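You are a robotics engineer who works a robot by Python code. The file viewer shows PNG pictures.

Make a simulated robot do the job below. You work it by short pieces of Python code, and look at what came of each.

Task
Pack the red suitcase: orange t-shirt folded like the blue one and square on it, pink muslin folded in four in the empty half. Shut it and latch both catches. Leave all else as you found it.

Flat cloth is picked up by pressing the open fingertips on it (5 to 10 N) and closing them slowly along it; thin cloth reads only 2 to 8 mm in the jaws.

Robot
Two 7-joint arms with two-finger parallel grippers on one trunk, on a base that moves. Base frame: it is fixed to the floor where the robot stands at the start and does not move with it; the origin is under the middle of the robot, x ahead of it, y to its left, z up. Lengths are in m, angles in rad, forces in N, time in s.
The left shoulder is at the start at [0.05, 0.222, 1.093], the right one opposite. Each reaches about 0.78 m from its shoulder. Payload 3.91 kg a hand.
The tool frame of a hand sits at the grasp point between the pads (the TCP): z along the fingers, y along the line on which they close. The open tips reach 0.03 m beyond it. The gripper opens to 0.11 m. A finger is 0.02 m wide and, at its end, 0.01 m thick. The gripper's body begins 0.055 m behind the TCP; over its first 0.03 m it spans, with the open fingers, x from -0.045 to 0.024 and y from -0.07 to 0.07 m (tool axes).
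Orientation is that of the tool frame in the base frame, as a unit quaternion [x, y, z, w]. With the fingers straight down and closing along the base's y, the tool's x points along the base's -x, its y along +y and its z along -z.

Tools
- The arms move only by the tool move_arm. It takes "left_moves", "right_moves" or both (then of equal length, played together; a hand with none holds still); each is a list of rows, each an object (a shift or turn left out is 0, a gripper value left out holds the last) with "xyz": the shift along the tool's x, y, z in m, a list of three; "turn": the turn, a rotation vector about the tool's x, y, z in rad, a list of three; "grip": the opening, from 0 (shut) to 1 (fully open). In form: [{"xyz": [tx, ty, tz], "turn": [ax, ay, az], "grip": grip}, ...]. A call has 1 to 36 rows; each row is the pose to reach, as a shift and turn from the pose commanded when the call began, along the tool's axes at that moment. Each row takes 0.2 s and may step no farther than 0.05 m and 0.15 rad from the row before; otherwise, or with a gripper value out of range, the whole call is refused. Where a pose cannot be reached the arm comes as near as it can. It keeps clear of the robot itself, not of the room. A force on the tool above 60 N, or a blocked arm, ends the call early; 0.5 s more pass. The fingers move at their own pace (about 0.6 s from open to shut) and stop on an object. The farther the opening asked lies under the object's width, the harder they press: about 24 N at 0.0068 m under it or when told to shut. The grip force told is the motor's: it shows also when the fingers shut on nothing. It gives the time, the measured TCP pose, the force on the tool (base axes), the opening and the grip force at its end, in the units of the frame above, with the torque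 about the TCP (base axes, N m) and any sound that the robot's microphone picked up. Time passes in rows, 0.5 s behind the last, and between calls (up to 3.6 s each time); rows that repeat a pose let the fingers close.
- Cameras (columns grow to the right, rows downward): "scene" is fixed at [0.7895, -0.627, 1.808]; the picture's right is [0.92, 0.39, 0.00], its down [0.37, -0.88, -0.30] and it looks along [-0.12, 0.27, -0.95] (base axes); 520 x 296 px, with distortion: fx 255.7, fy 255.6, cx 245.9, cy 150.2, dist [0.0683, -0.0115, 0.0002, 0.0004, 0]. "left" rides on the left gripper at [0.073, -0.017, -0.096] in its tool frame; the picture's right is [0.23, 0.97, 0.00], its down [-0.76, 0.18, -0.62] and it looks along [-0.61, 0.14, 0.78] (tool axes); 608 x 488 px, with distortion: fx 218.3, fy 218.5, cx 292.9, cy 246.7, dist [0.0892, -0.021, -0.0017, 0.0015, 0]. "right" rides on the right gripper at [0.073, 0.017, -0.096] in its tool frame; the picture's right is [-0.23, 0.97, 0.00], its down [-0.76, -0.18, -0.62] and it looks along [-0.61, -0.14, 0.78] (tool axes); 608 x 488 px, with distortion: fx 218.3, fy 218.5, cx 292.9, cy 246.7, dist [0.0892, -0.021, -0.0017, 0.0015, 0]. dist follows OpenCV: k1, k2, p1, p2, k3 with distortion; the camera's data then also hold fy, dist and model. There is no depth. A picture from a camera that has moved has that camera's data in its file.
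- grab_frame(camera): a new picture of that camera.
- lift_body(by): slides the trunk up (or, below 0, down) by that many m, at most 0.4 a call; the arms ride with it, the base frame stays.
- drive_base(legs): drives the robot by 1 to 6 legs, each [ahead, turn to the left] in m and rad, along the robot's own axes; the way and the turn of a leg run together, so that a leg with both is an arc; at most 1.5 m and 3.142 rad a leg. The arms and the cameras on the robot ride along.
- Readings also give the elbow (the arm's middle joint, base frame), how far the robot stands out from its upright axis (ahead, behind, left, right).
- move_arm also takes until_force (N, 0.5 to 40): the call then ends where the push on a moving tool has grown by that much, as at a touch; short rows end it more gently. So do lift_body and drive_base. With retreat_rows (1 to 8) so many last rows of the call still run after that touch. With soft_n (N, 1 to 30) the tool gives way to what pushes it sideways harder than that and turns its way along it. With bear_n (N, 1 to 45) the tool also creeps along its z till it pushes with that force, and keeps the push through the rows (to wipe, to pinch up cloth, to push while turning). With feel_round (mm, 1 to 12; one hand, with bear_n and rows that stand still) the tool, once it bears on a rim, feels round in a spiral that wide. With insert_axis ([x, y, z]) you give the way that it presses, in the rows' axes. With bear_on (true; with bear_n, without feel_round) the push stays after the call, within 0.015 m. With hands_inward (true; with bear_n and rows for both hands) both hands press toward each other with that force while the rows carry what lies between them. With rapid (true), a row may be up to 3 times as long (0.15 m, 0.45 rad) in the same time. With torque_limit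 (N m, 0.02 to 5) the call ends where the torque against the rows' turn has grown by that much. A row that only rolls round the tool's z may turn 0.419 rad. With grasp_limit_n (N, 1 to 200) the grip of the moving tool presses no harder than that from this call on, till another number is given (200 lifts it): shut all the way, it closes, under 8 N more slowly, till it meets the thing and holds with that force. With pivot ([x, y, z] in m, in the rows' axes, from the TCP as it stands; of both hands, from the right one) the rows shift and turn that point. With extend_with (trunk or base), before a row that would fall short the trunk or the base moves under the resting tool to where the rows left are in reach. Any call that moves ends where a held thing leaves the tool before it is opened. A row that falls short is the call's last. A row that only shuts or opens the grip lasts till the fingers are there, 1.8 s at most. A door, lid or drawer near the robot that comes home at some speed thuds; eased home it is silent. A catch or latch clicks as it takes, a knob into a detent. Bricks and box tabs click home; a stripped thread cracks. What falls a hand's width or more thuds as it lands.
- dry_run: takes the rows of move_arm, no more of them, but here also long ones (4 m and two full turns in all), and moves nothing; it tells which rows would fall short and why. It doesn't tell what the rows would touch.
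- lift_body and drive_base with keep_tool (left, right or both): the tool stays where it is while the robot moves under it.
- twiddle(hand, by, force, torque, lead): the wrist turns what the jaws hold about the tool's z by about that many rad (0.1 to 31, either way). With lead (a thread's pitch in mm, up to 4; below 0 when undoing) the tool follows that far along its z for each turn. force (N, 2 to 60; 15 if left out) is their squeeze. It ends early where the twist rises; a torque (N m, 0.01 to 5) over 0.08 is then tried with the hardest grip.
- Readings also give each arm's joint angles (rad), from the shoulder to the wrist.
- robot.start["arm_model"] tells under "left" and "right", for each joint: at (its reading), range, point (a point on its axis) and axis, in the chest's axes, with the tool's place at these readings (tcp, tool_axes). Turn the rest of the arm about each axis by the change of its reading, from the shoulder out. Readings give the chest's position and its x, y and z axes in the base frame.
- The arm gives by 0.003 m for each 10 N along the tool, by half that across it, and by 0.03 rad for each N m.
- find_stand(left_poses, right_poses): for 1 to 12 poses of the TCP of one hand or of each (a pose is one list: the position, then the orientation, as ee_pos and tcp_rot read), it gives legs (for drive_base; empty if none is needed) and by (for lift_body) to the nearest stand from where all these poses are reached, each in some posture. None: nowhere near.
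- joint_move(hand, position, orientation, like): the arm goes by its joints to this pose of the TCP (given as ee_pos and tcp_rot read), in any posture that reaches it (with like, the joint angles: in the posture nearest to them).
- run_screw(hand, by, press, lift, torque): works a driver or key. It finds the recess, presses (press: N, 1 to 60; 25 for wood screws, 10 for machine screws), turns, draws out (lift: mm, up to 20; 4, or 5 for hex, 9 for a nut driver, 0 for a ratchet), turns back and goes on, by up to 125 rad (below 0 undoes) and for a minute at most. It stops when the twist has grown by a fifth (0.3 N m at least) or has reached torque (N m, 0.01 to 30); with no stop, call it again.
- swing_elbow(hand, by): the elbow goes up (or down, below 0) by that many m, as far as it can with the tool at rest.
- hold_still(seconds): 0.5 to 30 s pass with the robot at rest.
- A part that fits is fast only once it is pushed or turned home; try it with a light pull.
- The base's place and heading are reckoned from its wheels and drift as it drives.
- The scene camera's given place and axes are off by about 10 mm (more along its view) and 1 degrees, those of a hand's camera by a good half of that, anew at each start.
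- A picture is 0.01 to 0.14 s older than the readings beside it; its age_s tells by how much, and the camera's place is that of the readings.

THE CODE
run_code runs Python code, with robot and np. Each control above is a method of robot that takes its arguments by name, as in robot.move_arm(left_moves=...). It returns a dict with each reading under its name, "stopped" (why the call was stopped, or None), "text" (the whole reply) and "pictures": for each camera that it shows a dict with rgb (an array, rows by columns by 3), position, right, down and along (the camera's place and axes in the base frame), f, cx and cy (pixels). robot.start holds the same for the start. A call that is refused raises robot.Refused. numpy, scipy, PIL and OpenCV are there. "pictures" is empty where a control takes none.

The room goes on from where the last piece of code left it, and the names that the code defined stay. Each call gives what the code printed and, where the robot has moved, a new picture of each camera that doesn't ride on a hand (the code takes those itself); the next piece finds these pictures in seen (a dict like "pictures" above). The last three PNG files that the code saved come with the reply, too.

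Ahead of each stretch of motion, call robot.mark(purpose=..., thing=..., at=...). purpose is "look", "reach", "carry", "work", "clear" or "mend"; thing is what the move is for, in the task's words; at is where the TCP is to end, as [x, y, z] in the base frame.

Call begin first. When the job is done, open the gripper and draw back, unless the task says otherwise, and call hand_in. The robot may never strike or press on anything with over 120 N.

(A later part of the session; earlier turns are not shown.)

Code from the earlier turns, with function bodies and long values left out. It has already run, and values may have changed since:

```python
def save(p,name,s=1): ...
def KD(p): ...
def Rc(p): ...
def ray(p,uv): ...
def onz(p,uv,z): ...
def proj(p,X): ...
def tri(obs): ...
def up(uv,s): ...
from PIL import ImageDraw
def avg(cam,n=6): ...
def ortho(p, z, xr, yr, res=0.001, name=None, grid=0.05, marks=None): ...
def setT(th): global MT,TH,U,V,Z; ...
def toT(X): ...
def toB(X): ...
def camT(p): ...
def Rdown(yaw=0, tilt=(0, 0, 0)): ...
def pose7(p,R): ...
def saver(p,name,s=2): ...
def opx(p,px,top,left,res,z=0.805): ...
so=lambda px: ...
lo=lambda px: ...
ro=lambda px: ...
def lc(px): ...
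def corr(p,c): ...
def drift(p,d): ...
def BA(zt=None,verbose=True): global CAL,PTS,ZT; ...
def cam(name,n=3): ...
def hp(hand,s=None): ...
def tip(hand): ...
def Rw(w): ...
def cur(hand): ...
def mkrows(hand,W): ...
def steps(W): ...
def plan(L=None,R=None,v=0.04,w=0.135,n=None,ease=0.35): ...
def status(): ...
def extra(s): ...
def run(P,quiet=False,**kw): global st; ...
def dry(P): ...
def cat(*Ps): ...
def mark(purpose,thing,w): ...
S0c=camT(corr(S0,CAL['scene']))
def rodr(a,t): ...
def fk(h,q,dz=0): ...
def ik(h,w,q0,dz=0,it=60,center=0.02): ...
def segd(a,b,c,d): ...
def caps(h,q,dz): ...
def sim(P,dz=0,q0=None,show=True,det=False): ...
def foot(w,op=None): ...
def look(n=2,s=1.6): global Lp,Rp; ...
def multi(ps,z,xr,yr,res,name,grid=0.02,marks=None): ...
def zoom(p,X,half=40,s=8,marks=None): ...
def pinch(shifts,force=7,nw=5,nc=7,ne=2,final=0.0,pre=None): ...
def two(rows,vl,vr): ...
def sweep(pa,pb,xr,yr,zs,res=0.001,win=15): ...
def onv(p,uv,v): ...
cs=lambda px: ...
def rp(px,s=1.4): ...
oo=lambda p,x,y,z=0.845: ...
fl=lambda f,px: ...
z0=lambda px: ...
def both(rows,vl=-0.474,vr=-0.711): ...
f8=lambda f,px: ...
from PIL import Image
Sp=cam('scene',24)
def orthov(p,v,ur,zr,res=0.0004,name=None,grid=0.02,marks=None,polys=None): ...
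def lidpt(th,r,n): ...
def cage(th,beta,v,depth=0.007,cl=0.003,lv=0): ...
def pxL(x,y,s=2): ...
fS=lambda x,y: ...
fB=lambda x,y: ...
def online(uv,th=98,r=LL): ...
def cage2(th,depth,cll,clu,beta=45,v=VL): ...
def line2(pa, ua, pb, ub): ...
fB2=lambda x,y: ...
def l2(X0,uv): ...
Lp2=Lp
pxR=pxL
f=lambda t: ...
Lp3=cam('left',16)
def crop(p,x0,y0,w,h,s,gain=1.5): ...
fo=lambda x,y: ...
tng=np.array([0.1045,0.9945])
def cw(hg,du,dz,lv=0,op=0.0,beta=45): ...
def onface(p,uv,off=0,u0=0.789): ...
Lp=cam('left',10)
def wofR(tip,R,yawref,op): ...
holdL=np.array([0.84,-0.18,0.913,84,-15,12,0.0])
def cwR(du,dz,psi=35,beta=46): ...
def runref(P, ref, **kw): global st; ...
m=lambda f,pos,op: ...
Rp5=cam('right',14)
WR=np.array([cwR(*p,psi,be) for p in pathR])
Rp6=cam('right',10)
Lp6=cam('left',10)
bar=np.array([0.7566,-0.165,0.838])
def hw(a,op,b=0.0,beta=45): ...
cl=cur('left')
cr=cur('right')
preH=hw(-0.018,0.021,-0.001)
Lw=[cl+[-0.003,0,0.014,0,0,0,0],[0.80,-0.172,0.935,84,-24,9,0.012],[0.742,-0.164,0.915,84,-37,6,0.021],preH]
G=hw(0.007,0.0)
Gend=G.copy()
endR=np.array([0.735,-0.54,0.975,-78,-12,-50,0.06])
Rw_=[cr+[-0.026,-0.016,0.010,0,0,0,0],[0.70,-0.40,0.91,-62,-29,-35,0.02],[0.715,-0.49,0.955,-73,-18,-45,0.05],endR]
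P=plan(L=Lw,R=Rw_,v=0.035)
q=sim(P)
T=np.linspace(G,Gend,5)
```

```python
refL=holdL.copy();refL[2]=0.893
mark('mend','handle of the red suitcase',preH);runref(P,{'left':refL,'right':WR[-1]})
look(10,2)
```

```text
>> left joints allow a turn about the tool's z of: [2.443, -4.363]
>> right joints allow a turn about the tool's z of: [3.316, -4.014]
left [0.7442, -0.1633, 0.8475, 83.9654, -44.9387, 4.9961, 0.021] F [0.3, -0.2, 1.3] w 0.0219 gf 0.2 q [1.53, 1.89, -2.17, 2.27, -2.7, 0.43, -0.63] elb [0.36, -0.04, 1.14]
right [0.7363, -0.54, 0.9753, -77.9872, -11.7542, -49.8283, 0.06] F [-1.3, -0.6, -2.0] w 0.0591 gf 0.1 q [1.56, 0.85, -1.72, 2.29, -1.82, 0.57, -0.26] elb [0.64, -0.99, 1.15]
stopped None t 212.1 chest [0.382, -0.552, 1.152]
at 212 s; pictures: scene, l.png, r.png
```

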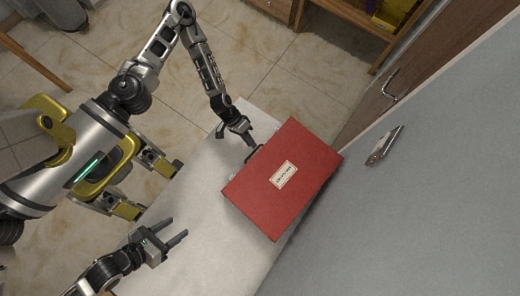

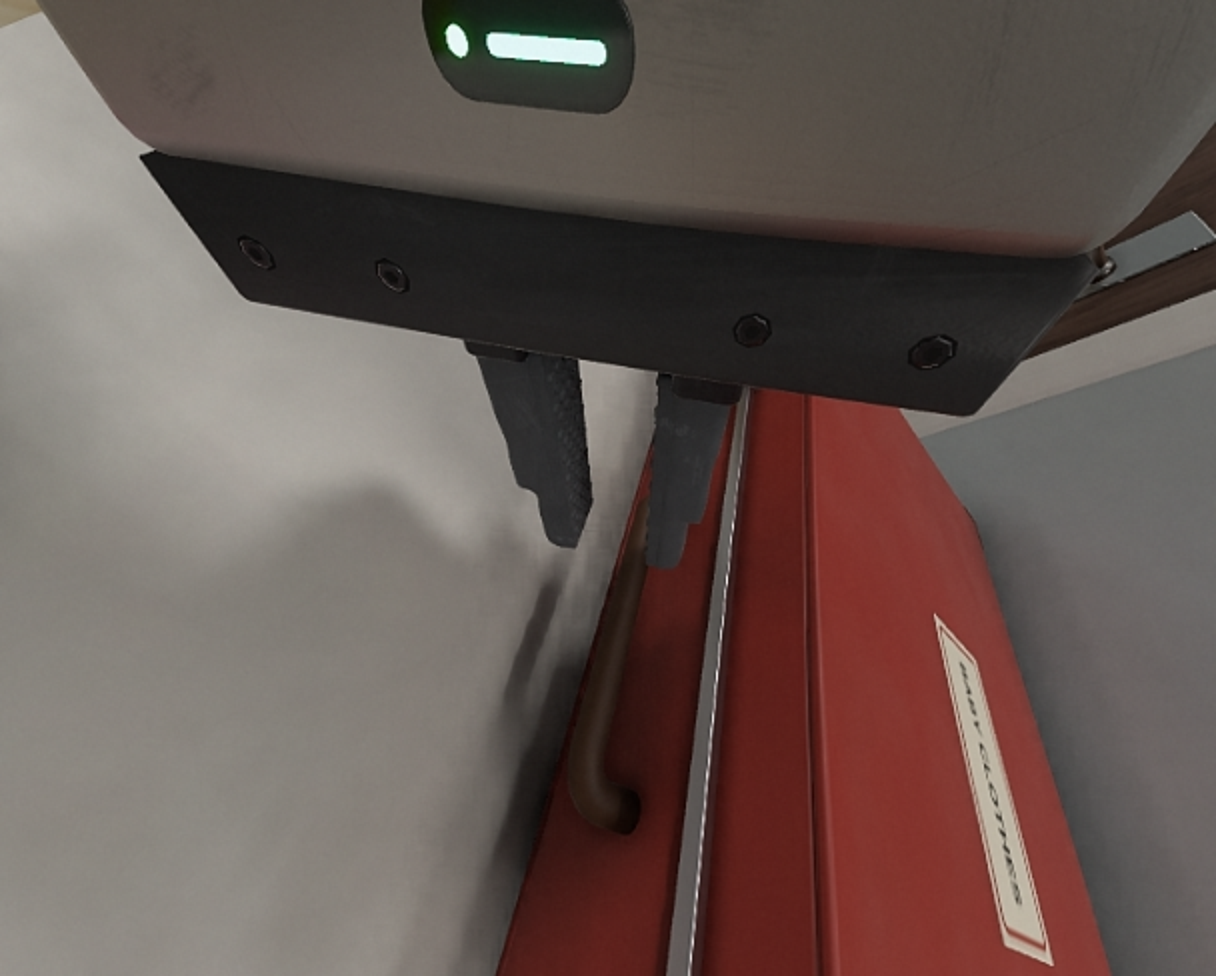

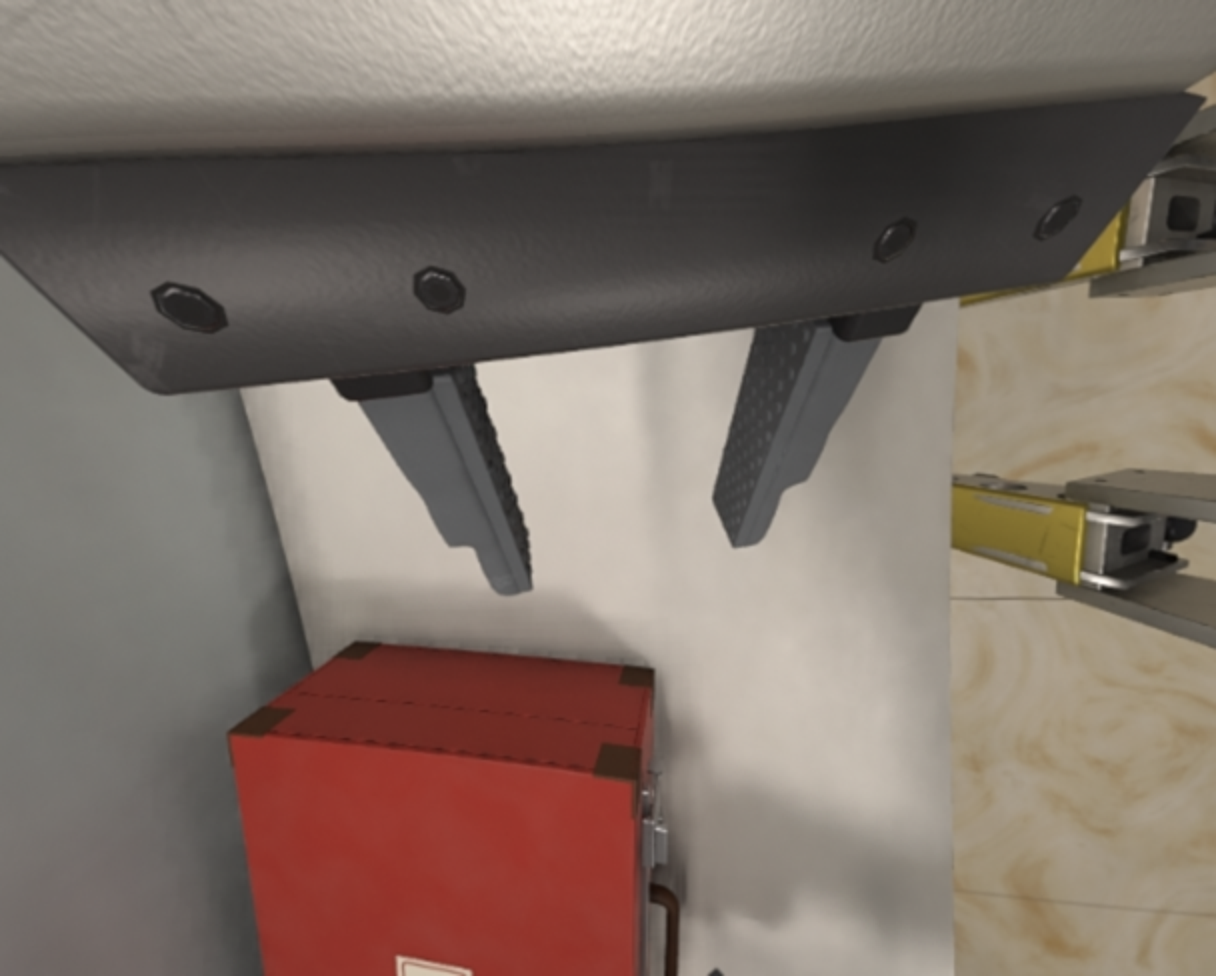

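```python
Lp7=Lp
for z in(0.834,0.838,0.842):print(z,[np.round(onz(Lp7,pxL(*p),z),4).tolist() for p in[(626,590),(607,670),(589,750)]])
print('root R',onface(Lp7,pxL(628,812)),'bottom',onz(Lp7,pxL(497,972),0.802),onz(Lp7,pxL(600,620),0.802))
im=Image.fromarray(Lp7['rgb']);d=ImageDraw.Draw(im)
for t in(-0.04,-0.02,0,0.02):
    uv=proj(Lp7,bar+t*np.r_[tng,0]);d.point([tuple(np.round(uv))],fill=(0,255,0))
a=np.array(im)[::-1,::-1][220:440,250:400];Image.fromarray(np.clip(a*1.8,0,255).astype(np.uint8)).resize((750,1100),Image.BICUBIC).save('a.png')
```

```text
0.834 [[0.7633, -0.1728, 0.834], [0.7609, -0.2009, 0.834], [0.7593, -0.223, 0.834]]
0.838 [[0.7599, -0.1747, 0.838], [0.7575, -0.2019, 0.838], [0.756, -0.2232, 0.838]]
0.842 [[0.7564, -0.1766, 0.842], [0.7541, -0.2028, 0.842], [0.7526, -0.2235, 0.842]]
root R [ 0.7698 -0.235   0.8429] bottom [ 0.7674 -0.2744  0.802 ] [ 0.7792 -0.1754  0.802 ]
at 212 s; pictures: a.png
```

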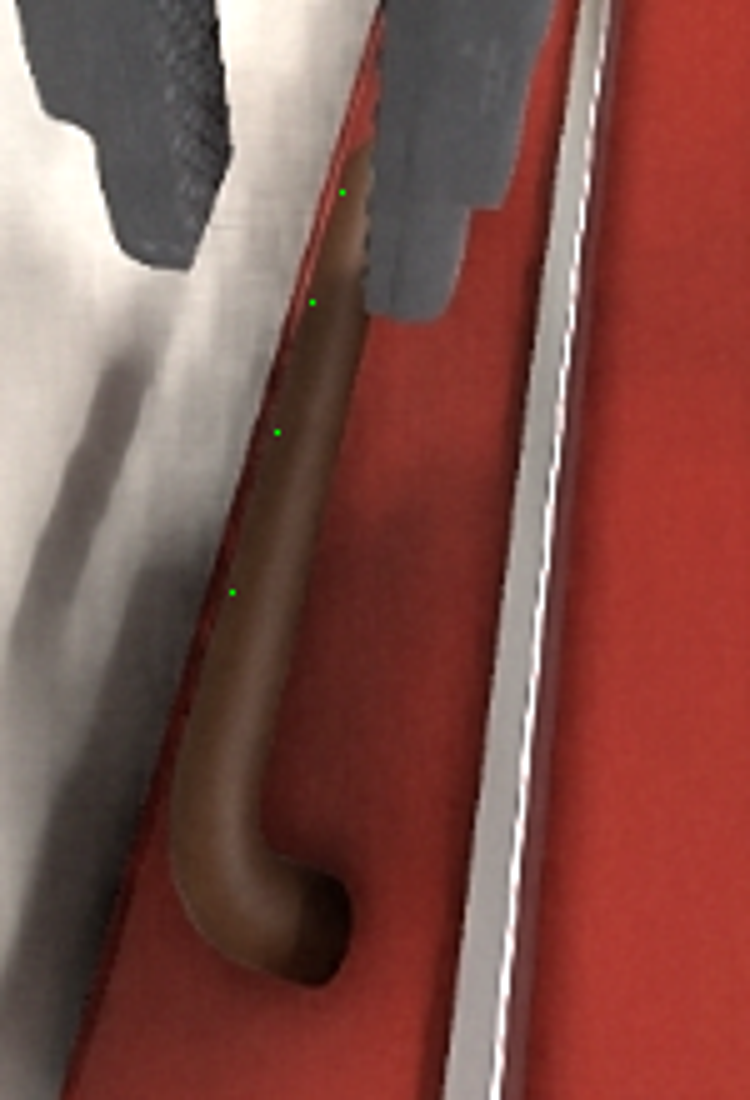

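```python
bar=np.array([0.7592,-0.165,0.840])
A=[hw(-0.008,0.021,-0.001),hw(0.002,0.021,-0.0005),hw(0.007,0.021,0.0)];G=hw(0.007,0.0)
Gend=G.copy();Gend[:2]=[0.7238-0.02+0.005-0.002,-0.173];Gend[3]=92;Gend[4:6]=[-45,-1.6]
T=[G+(Gend-G)*f for f in(0.06,0.2,0.38,0.56,0.74,0.88,0.96,1.0)]
W=np.array(A+[G]+T)
mark('mend','handle of the red suitcase',Gend);run({'left':W})
Sp6=cam('scene',10);Lp=cam('left',6);saver(Lp,'l.png',1.6)
ortho(S0c,0.866,(0.62,1.10),(-0.46,0.08),0.0007,'a.png',0.05);ortho(Sp6,0.899,(0.62,1.10),(-0.46,0.08),0.0007,'b.png',0.05)
Image.fromarray(np.hstack([np.array(Image.open('a.png')),np.array(Image.open('b.png'))])).save('a.png')
```

```text
>> left joints allow a turn about the tool's z of: [2.269, -3.665]
left [0.7092, -0.1729, 0.8362, 91.588, -45.2432, -1.7885, 0.0] F [8.3, -1.1, 0.5] w 0.0097 gf 23.8 q [1.87, 2.1, -2.53, 2.4, -2.87, 0.63, -0.64] elb [0.31, -0.07, 1.1]
right [0.7365, -0.5398, 0.9748, -77.9872, -11.7542, -49.8283, 0.06] F [-1.4, -1.6, -2.7] w 0.0591 gf 0.0 q [1.56, 0.85, -1.72, 2.29, -1.82, 0.58, -0.26] elb [0.64, -0.99, 1.15]
stopped None t 215.6 chest [0.383, -0.552, 1.152]
at 216 s; pictures: scene, l.png, b.png, a.png
```

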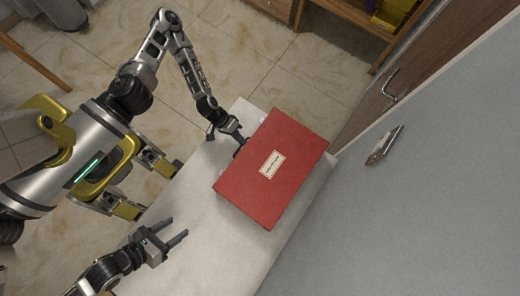

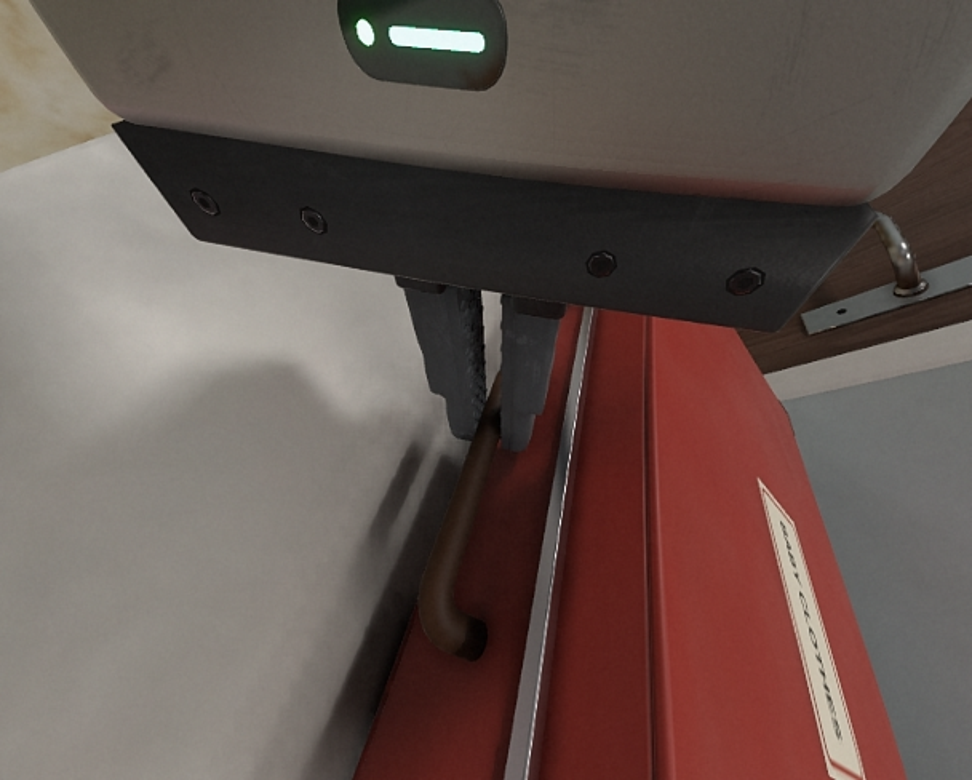

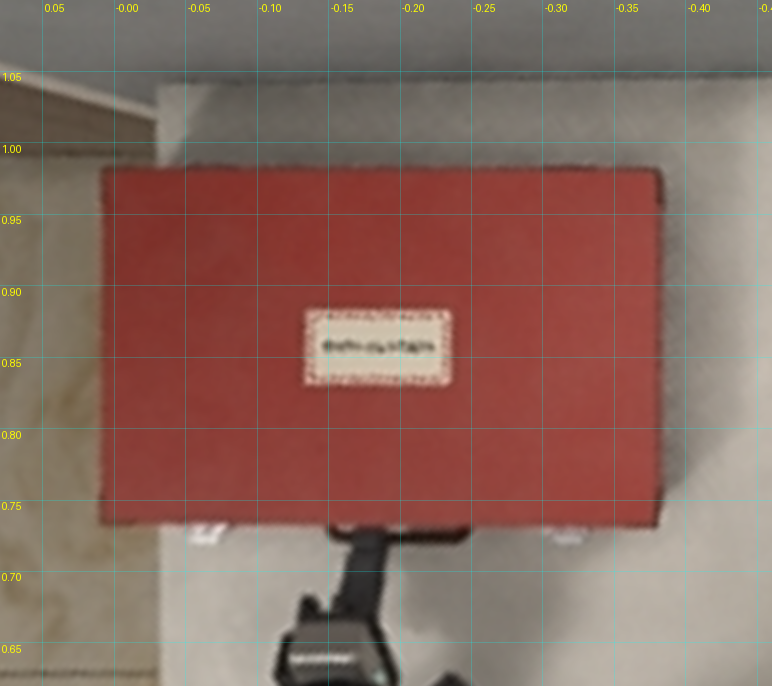

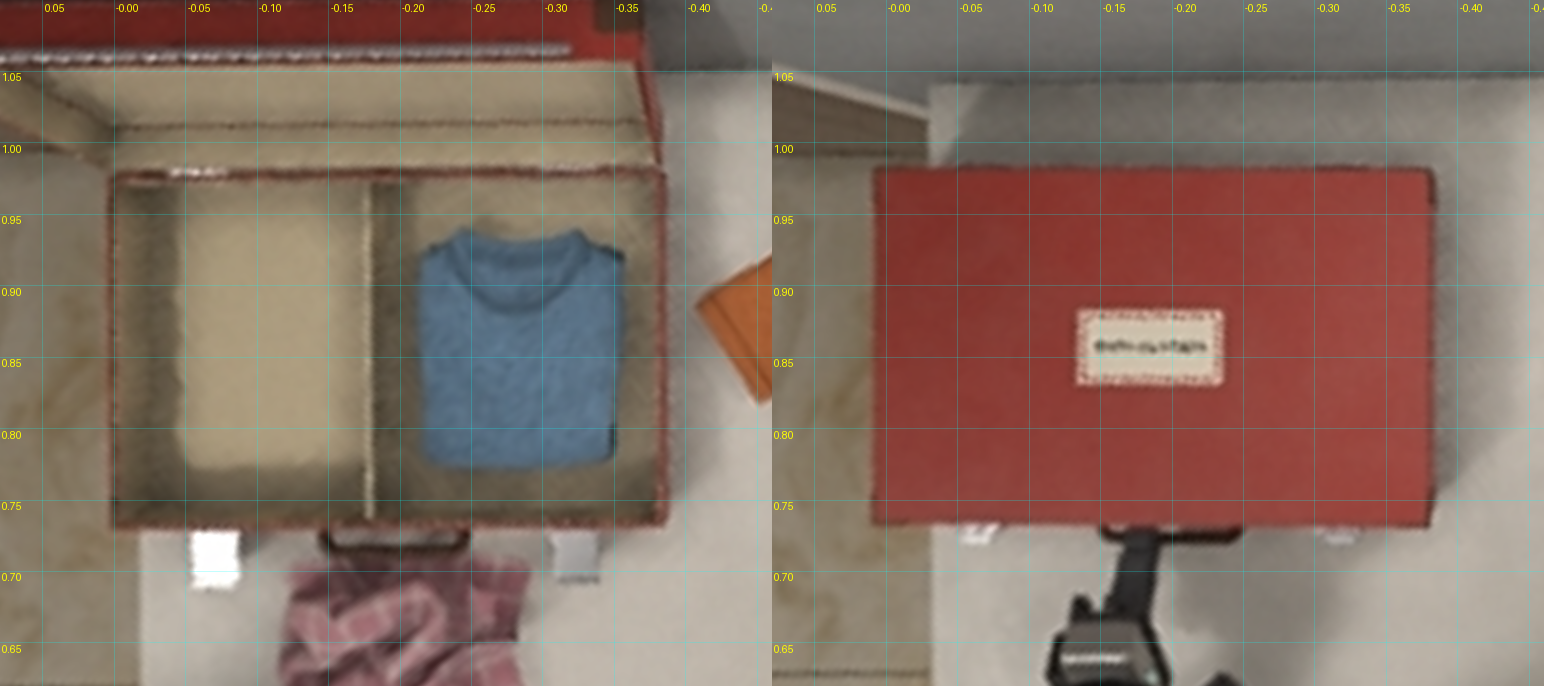

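```python
cl=cur('left');o=Gend.copy();o[6]=0.022
endL=np.array([0.65,-0.09,0.985,90,-22,3,0.07])
w1=o+[-0.016,0.002,0.017,0,2,0,0.002];w2=np.array([0.668,-0.135,0.915,91,-33,0,0.05])
P=plan(L=[w1,w2,endL],v=0.035);P['left'][:,6]=np.maximum(P['left'][:,6],0.022);P['left']=np.vstack([o,P['left']]);sim(P);dry(P)
mark('clear','red suitcase',endL);runref(P,{'left':Gend})
look(10,2)
```

```text
N 8 {'left': (0.0005, 2)} gap 0.277 0 {'left': [1.23, 2.24, -1.26, 2.26, -1.35, 1.08, -1.53]}
8 rows: every row is in reach
>> left joints allow a turn about the tool's z of: [1.396, -5.061]
left [0.6498, -0.0909, 0.9858, 89.9981, -21.9427, 2.8277, 0.07] F [0.1, -0.8, -0.2] w 0.0697 gf 0.0 q [1.32, 2.22, -1.3, 2.26, -1.38, 1.15, -1.51] elb [0.28, -0.08, 1.2]
right [0.7364, -0.5396, 0.9749, -77.9872, -11.7542, -49.8283, 0.06] F [-1.1, -1.8, -2.6] w 0.0591 gf 0.0 q [1.56, 0.85, -1.71, 2.29, -1.82, 0.58, -0.26] elb [0.64, -0.99, 1.15]
stopped None t 218.3 chest [0.382, -0.552, 1.151]
at 218 s; pictures: scene, l.png, r.png
```

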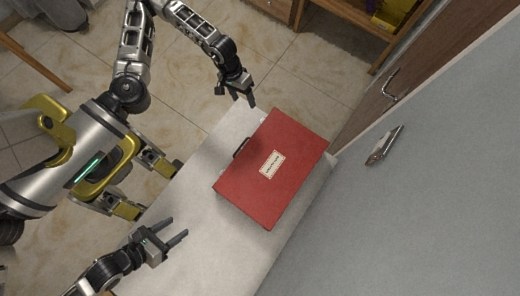

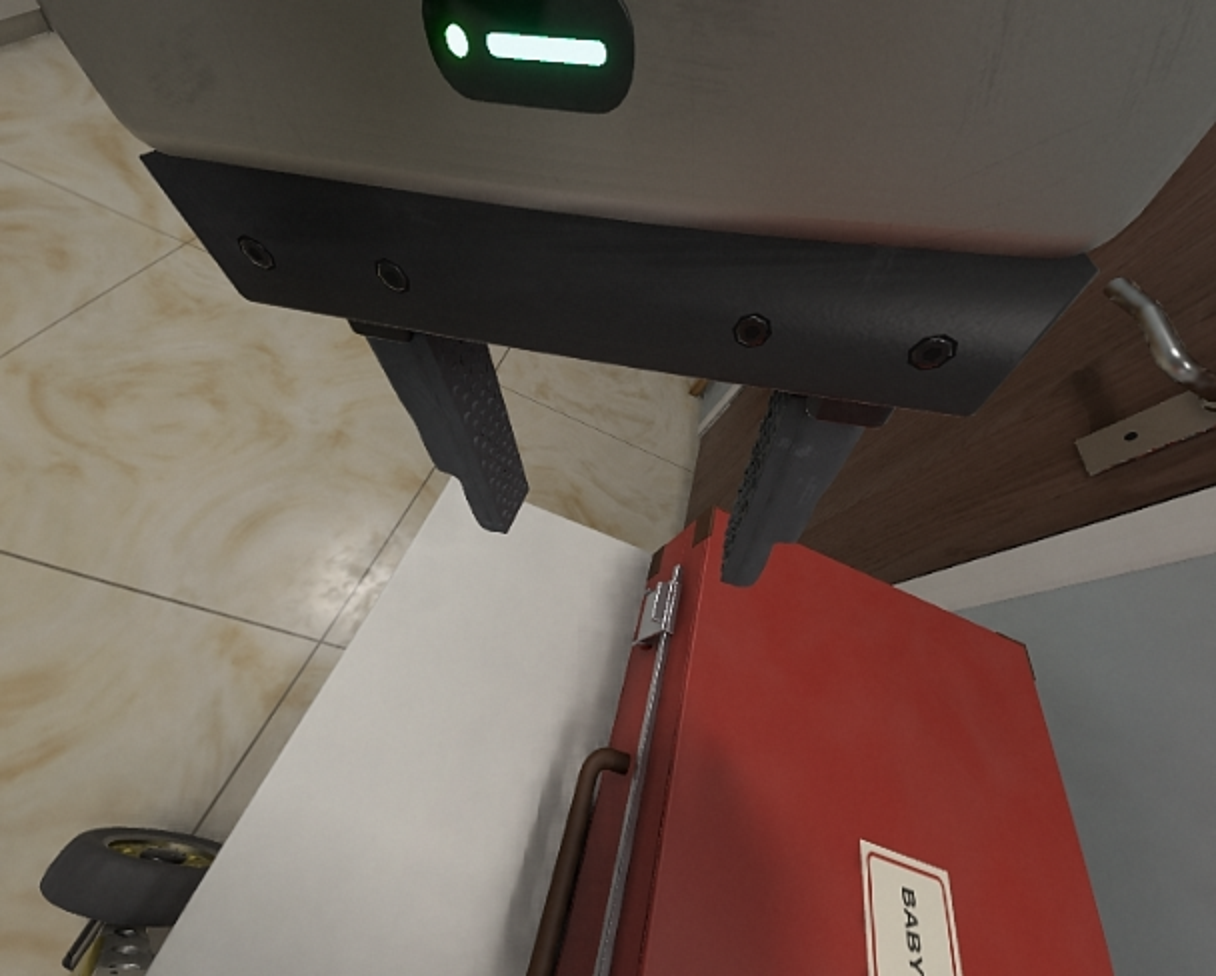

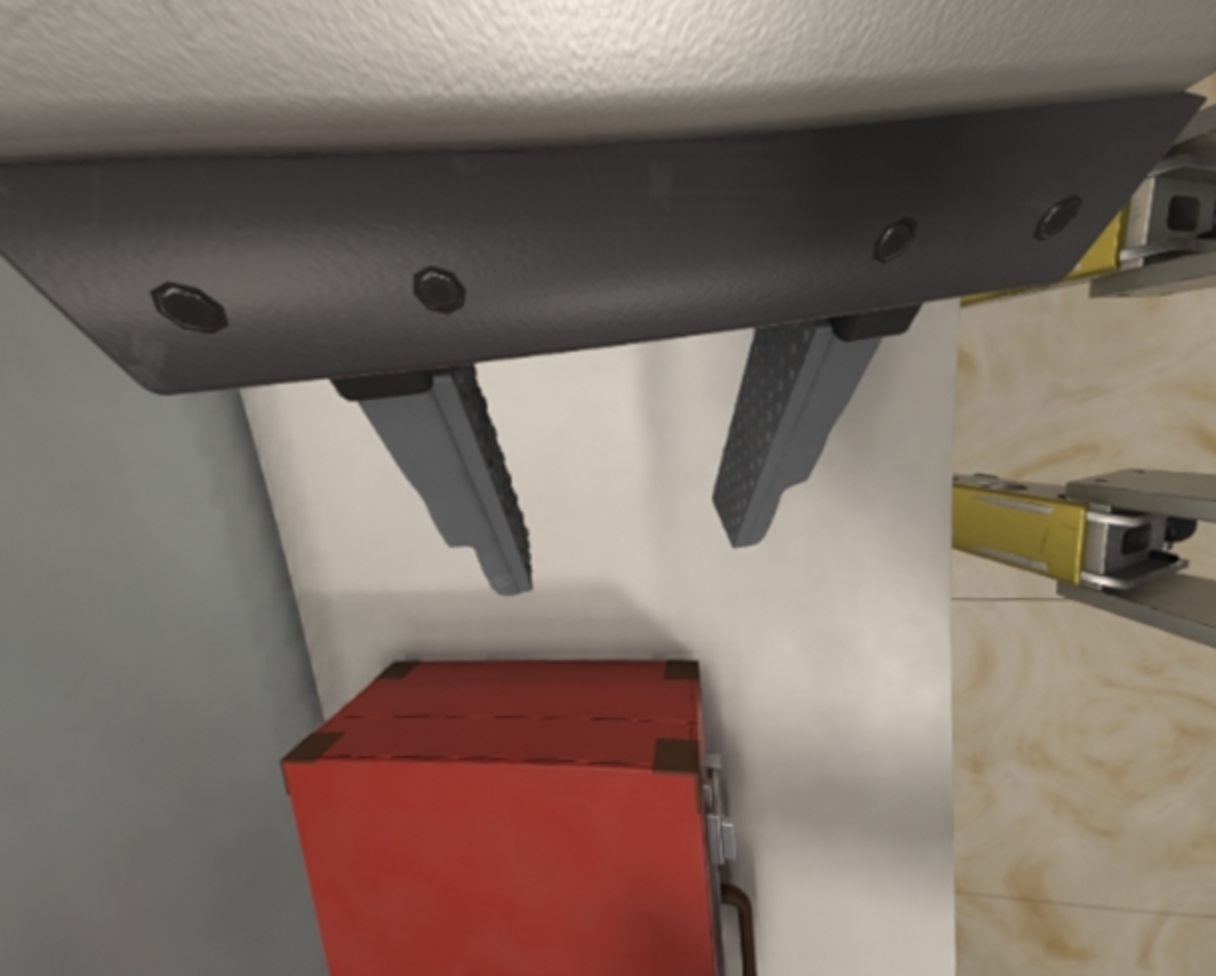

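```python
Lp8=cam('left',16);Rp8=cam('right',16);S9=cam('scene',16)
a,_=crop(Lp8,300,270,60,70,12,1.4);b,_=crop(Rp8,330,368,60,70,12,1.2)
Image.fromarray(np.hstack([a,b])).save('a.png')
Image.fromarray(np.vstack([S0c['rgb'],S9['rgb']])).resize((1170,1332),Image.BICUBIC).save('b.png')
za,_=zoom(Sp,[1.05,-0.1,1.24],26,12);zb,_=zoom(S9,[1.05,-0.1,1.24],26,12);Image.fromarray(np.hstack([za,zb])).save('c.png')
```

```text
at 218 s; pictures: a.png, b.png, c.png
```

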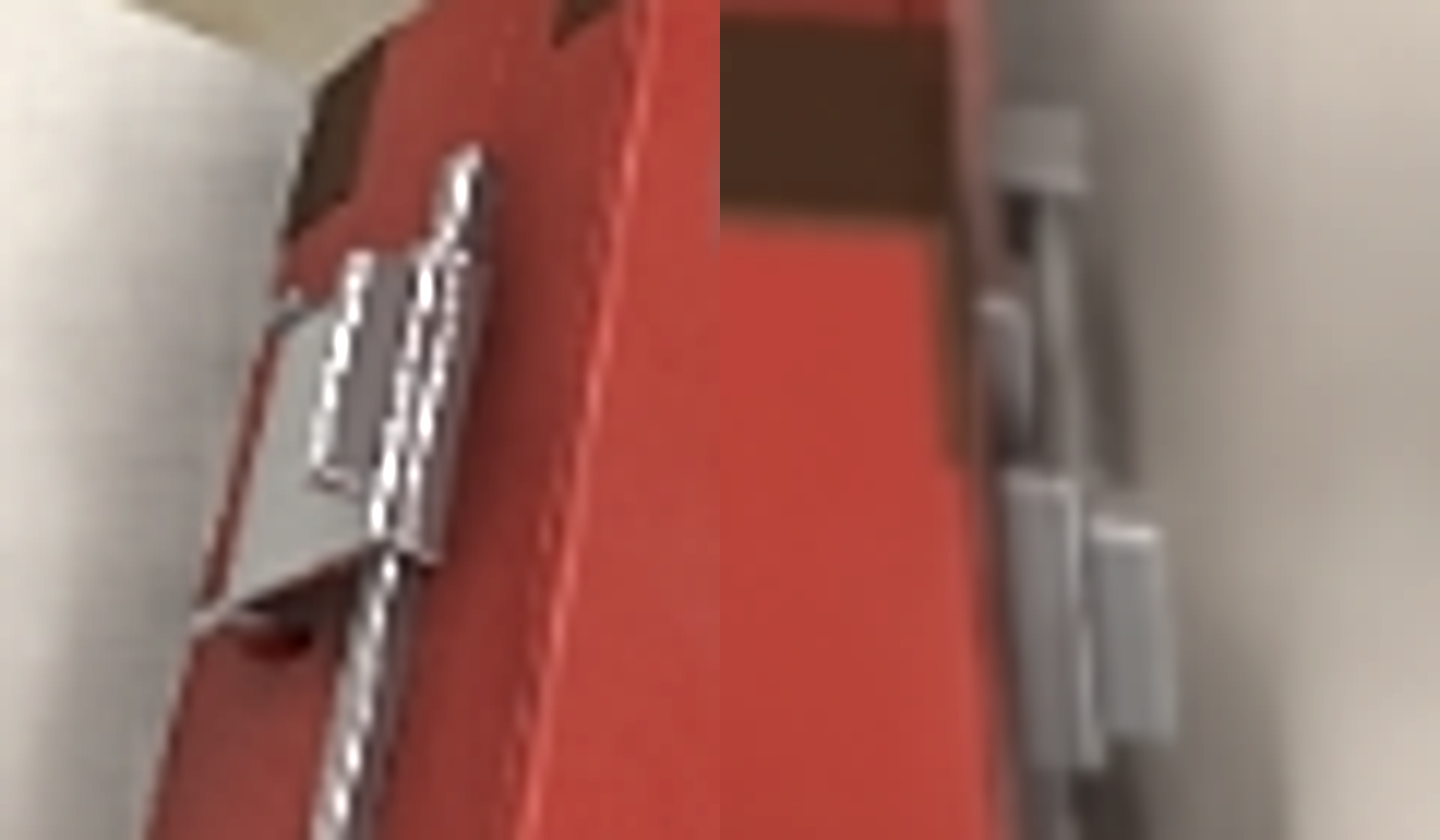

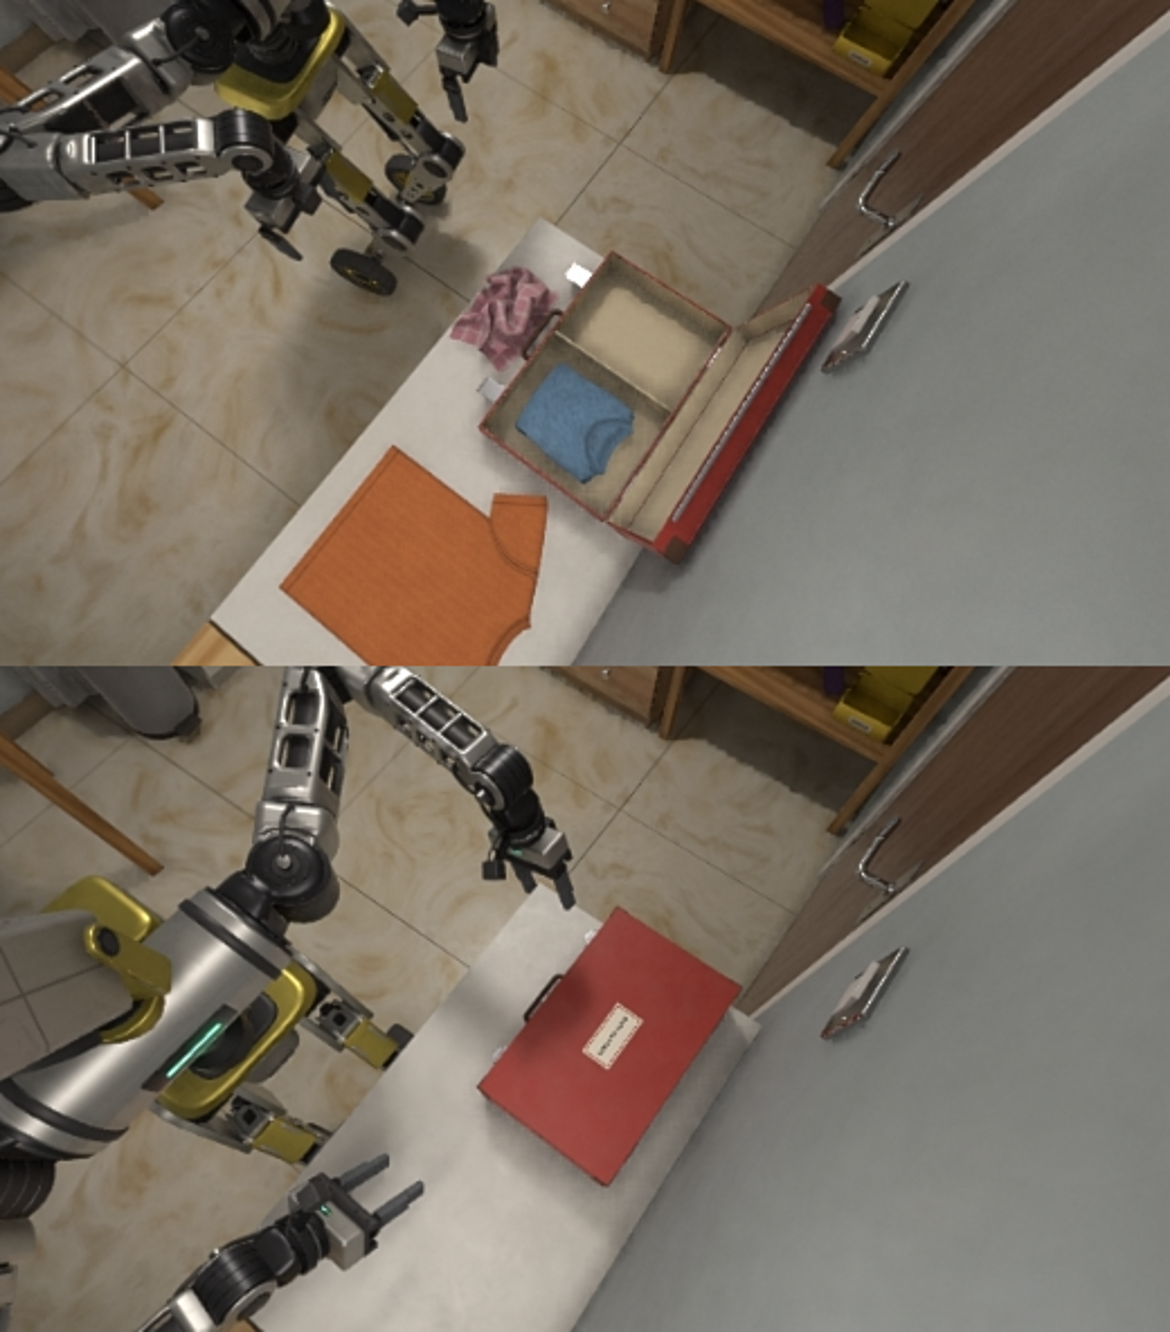

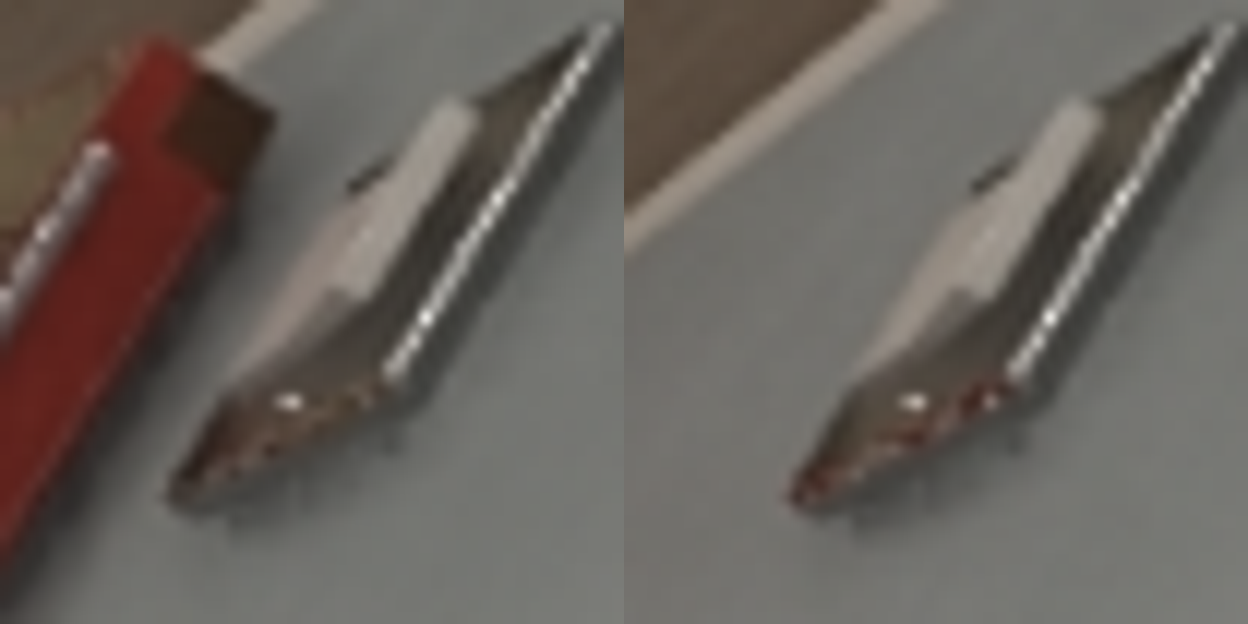

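Request:
hand_in()

```text
Handed in.
```

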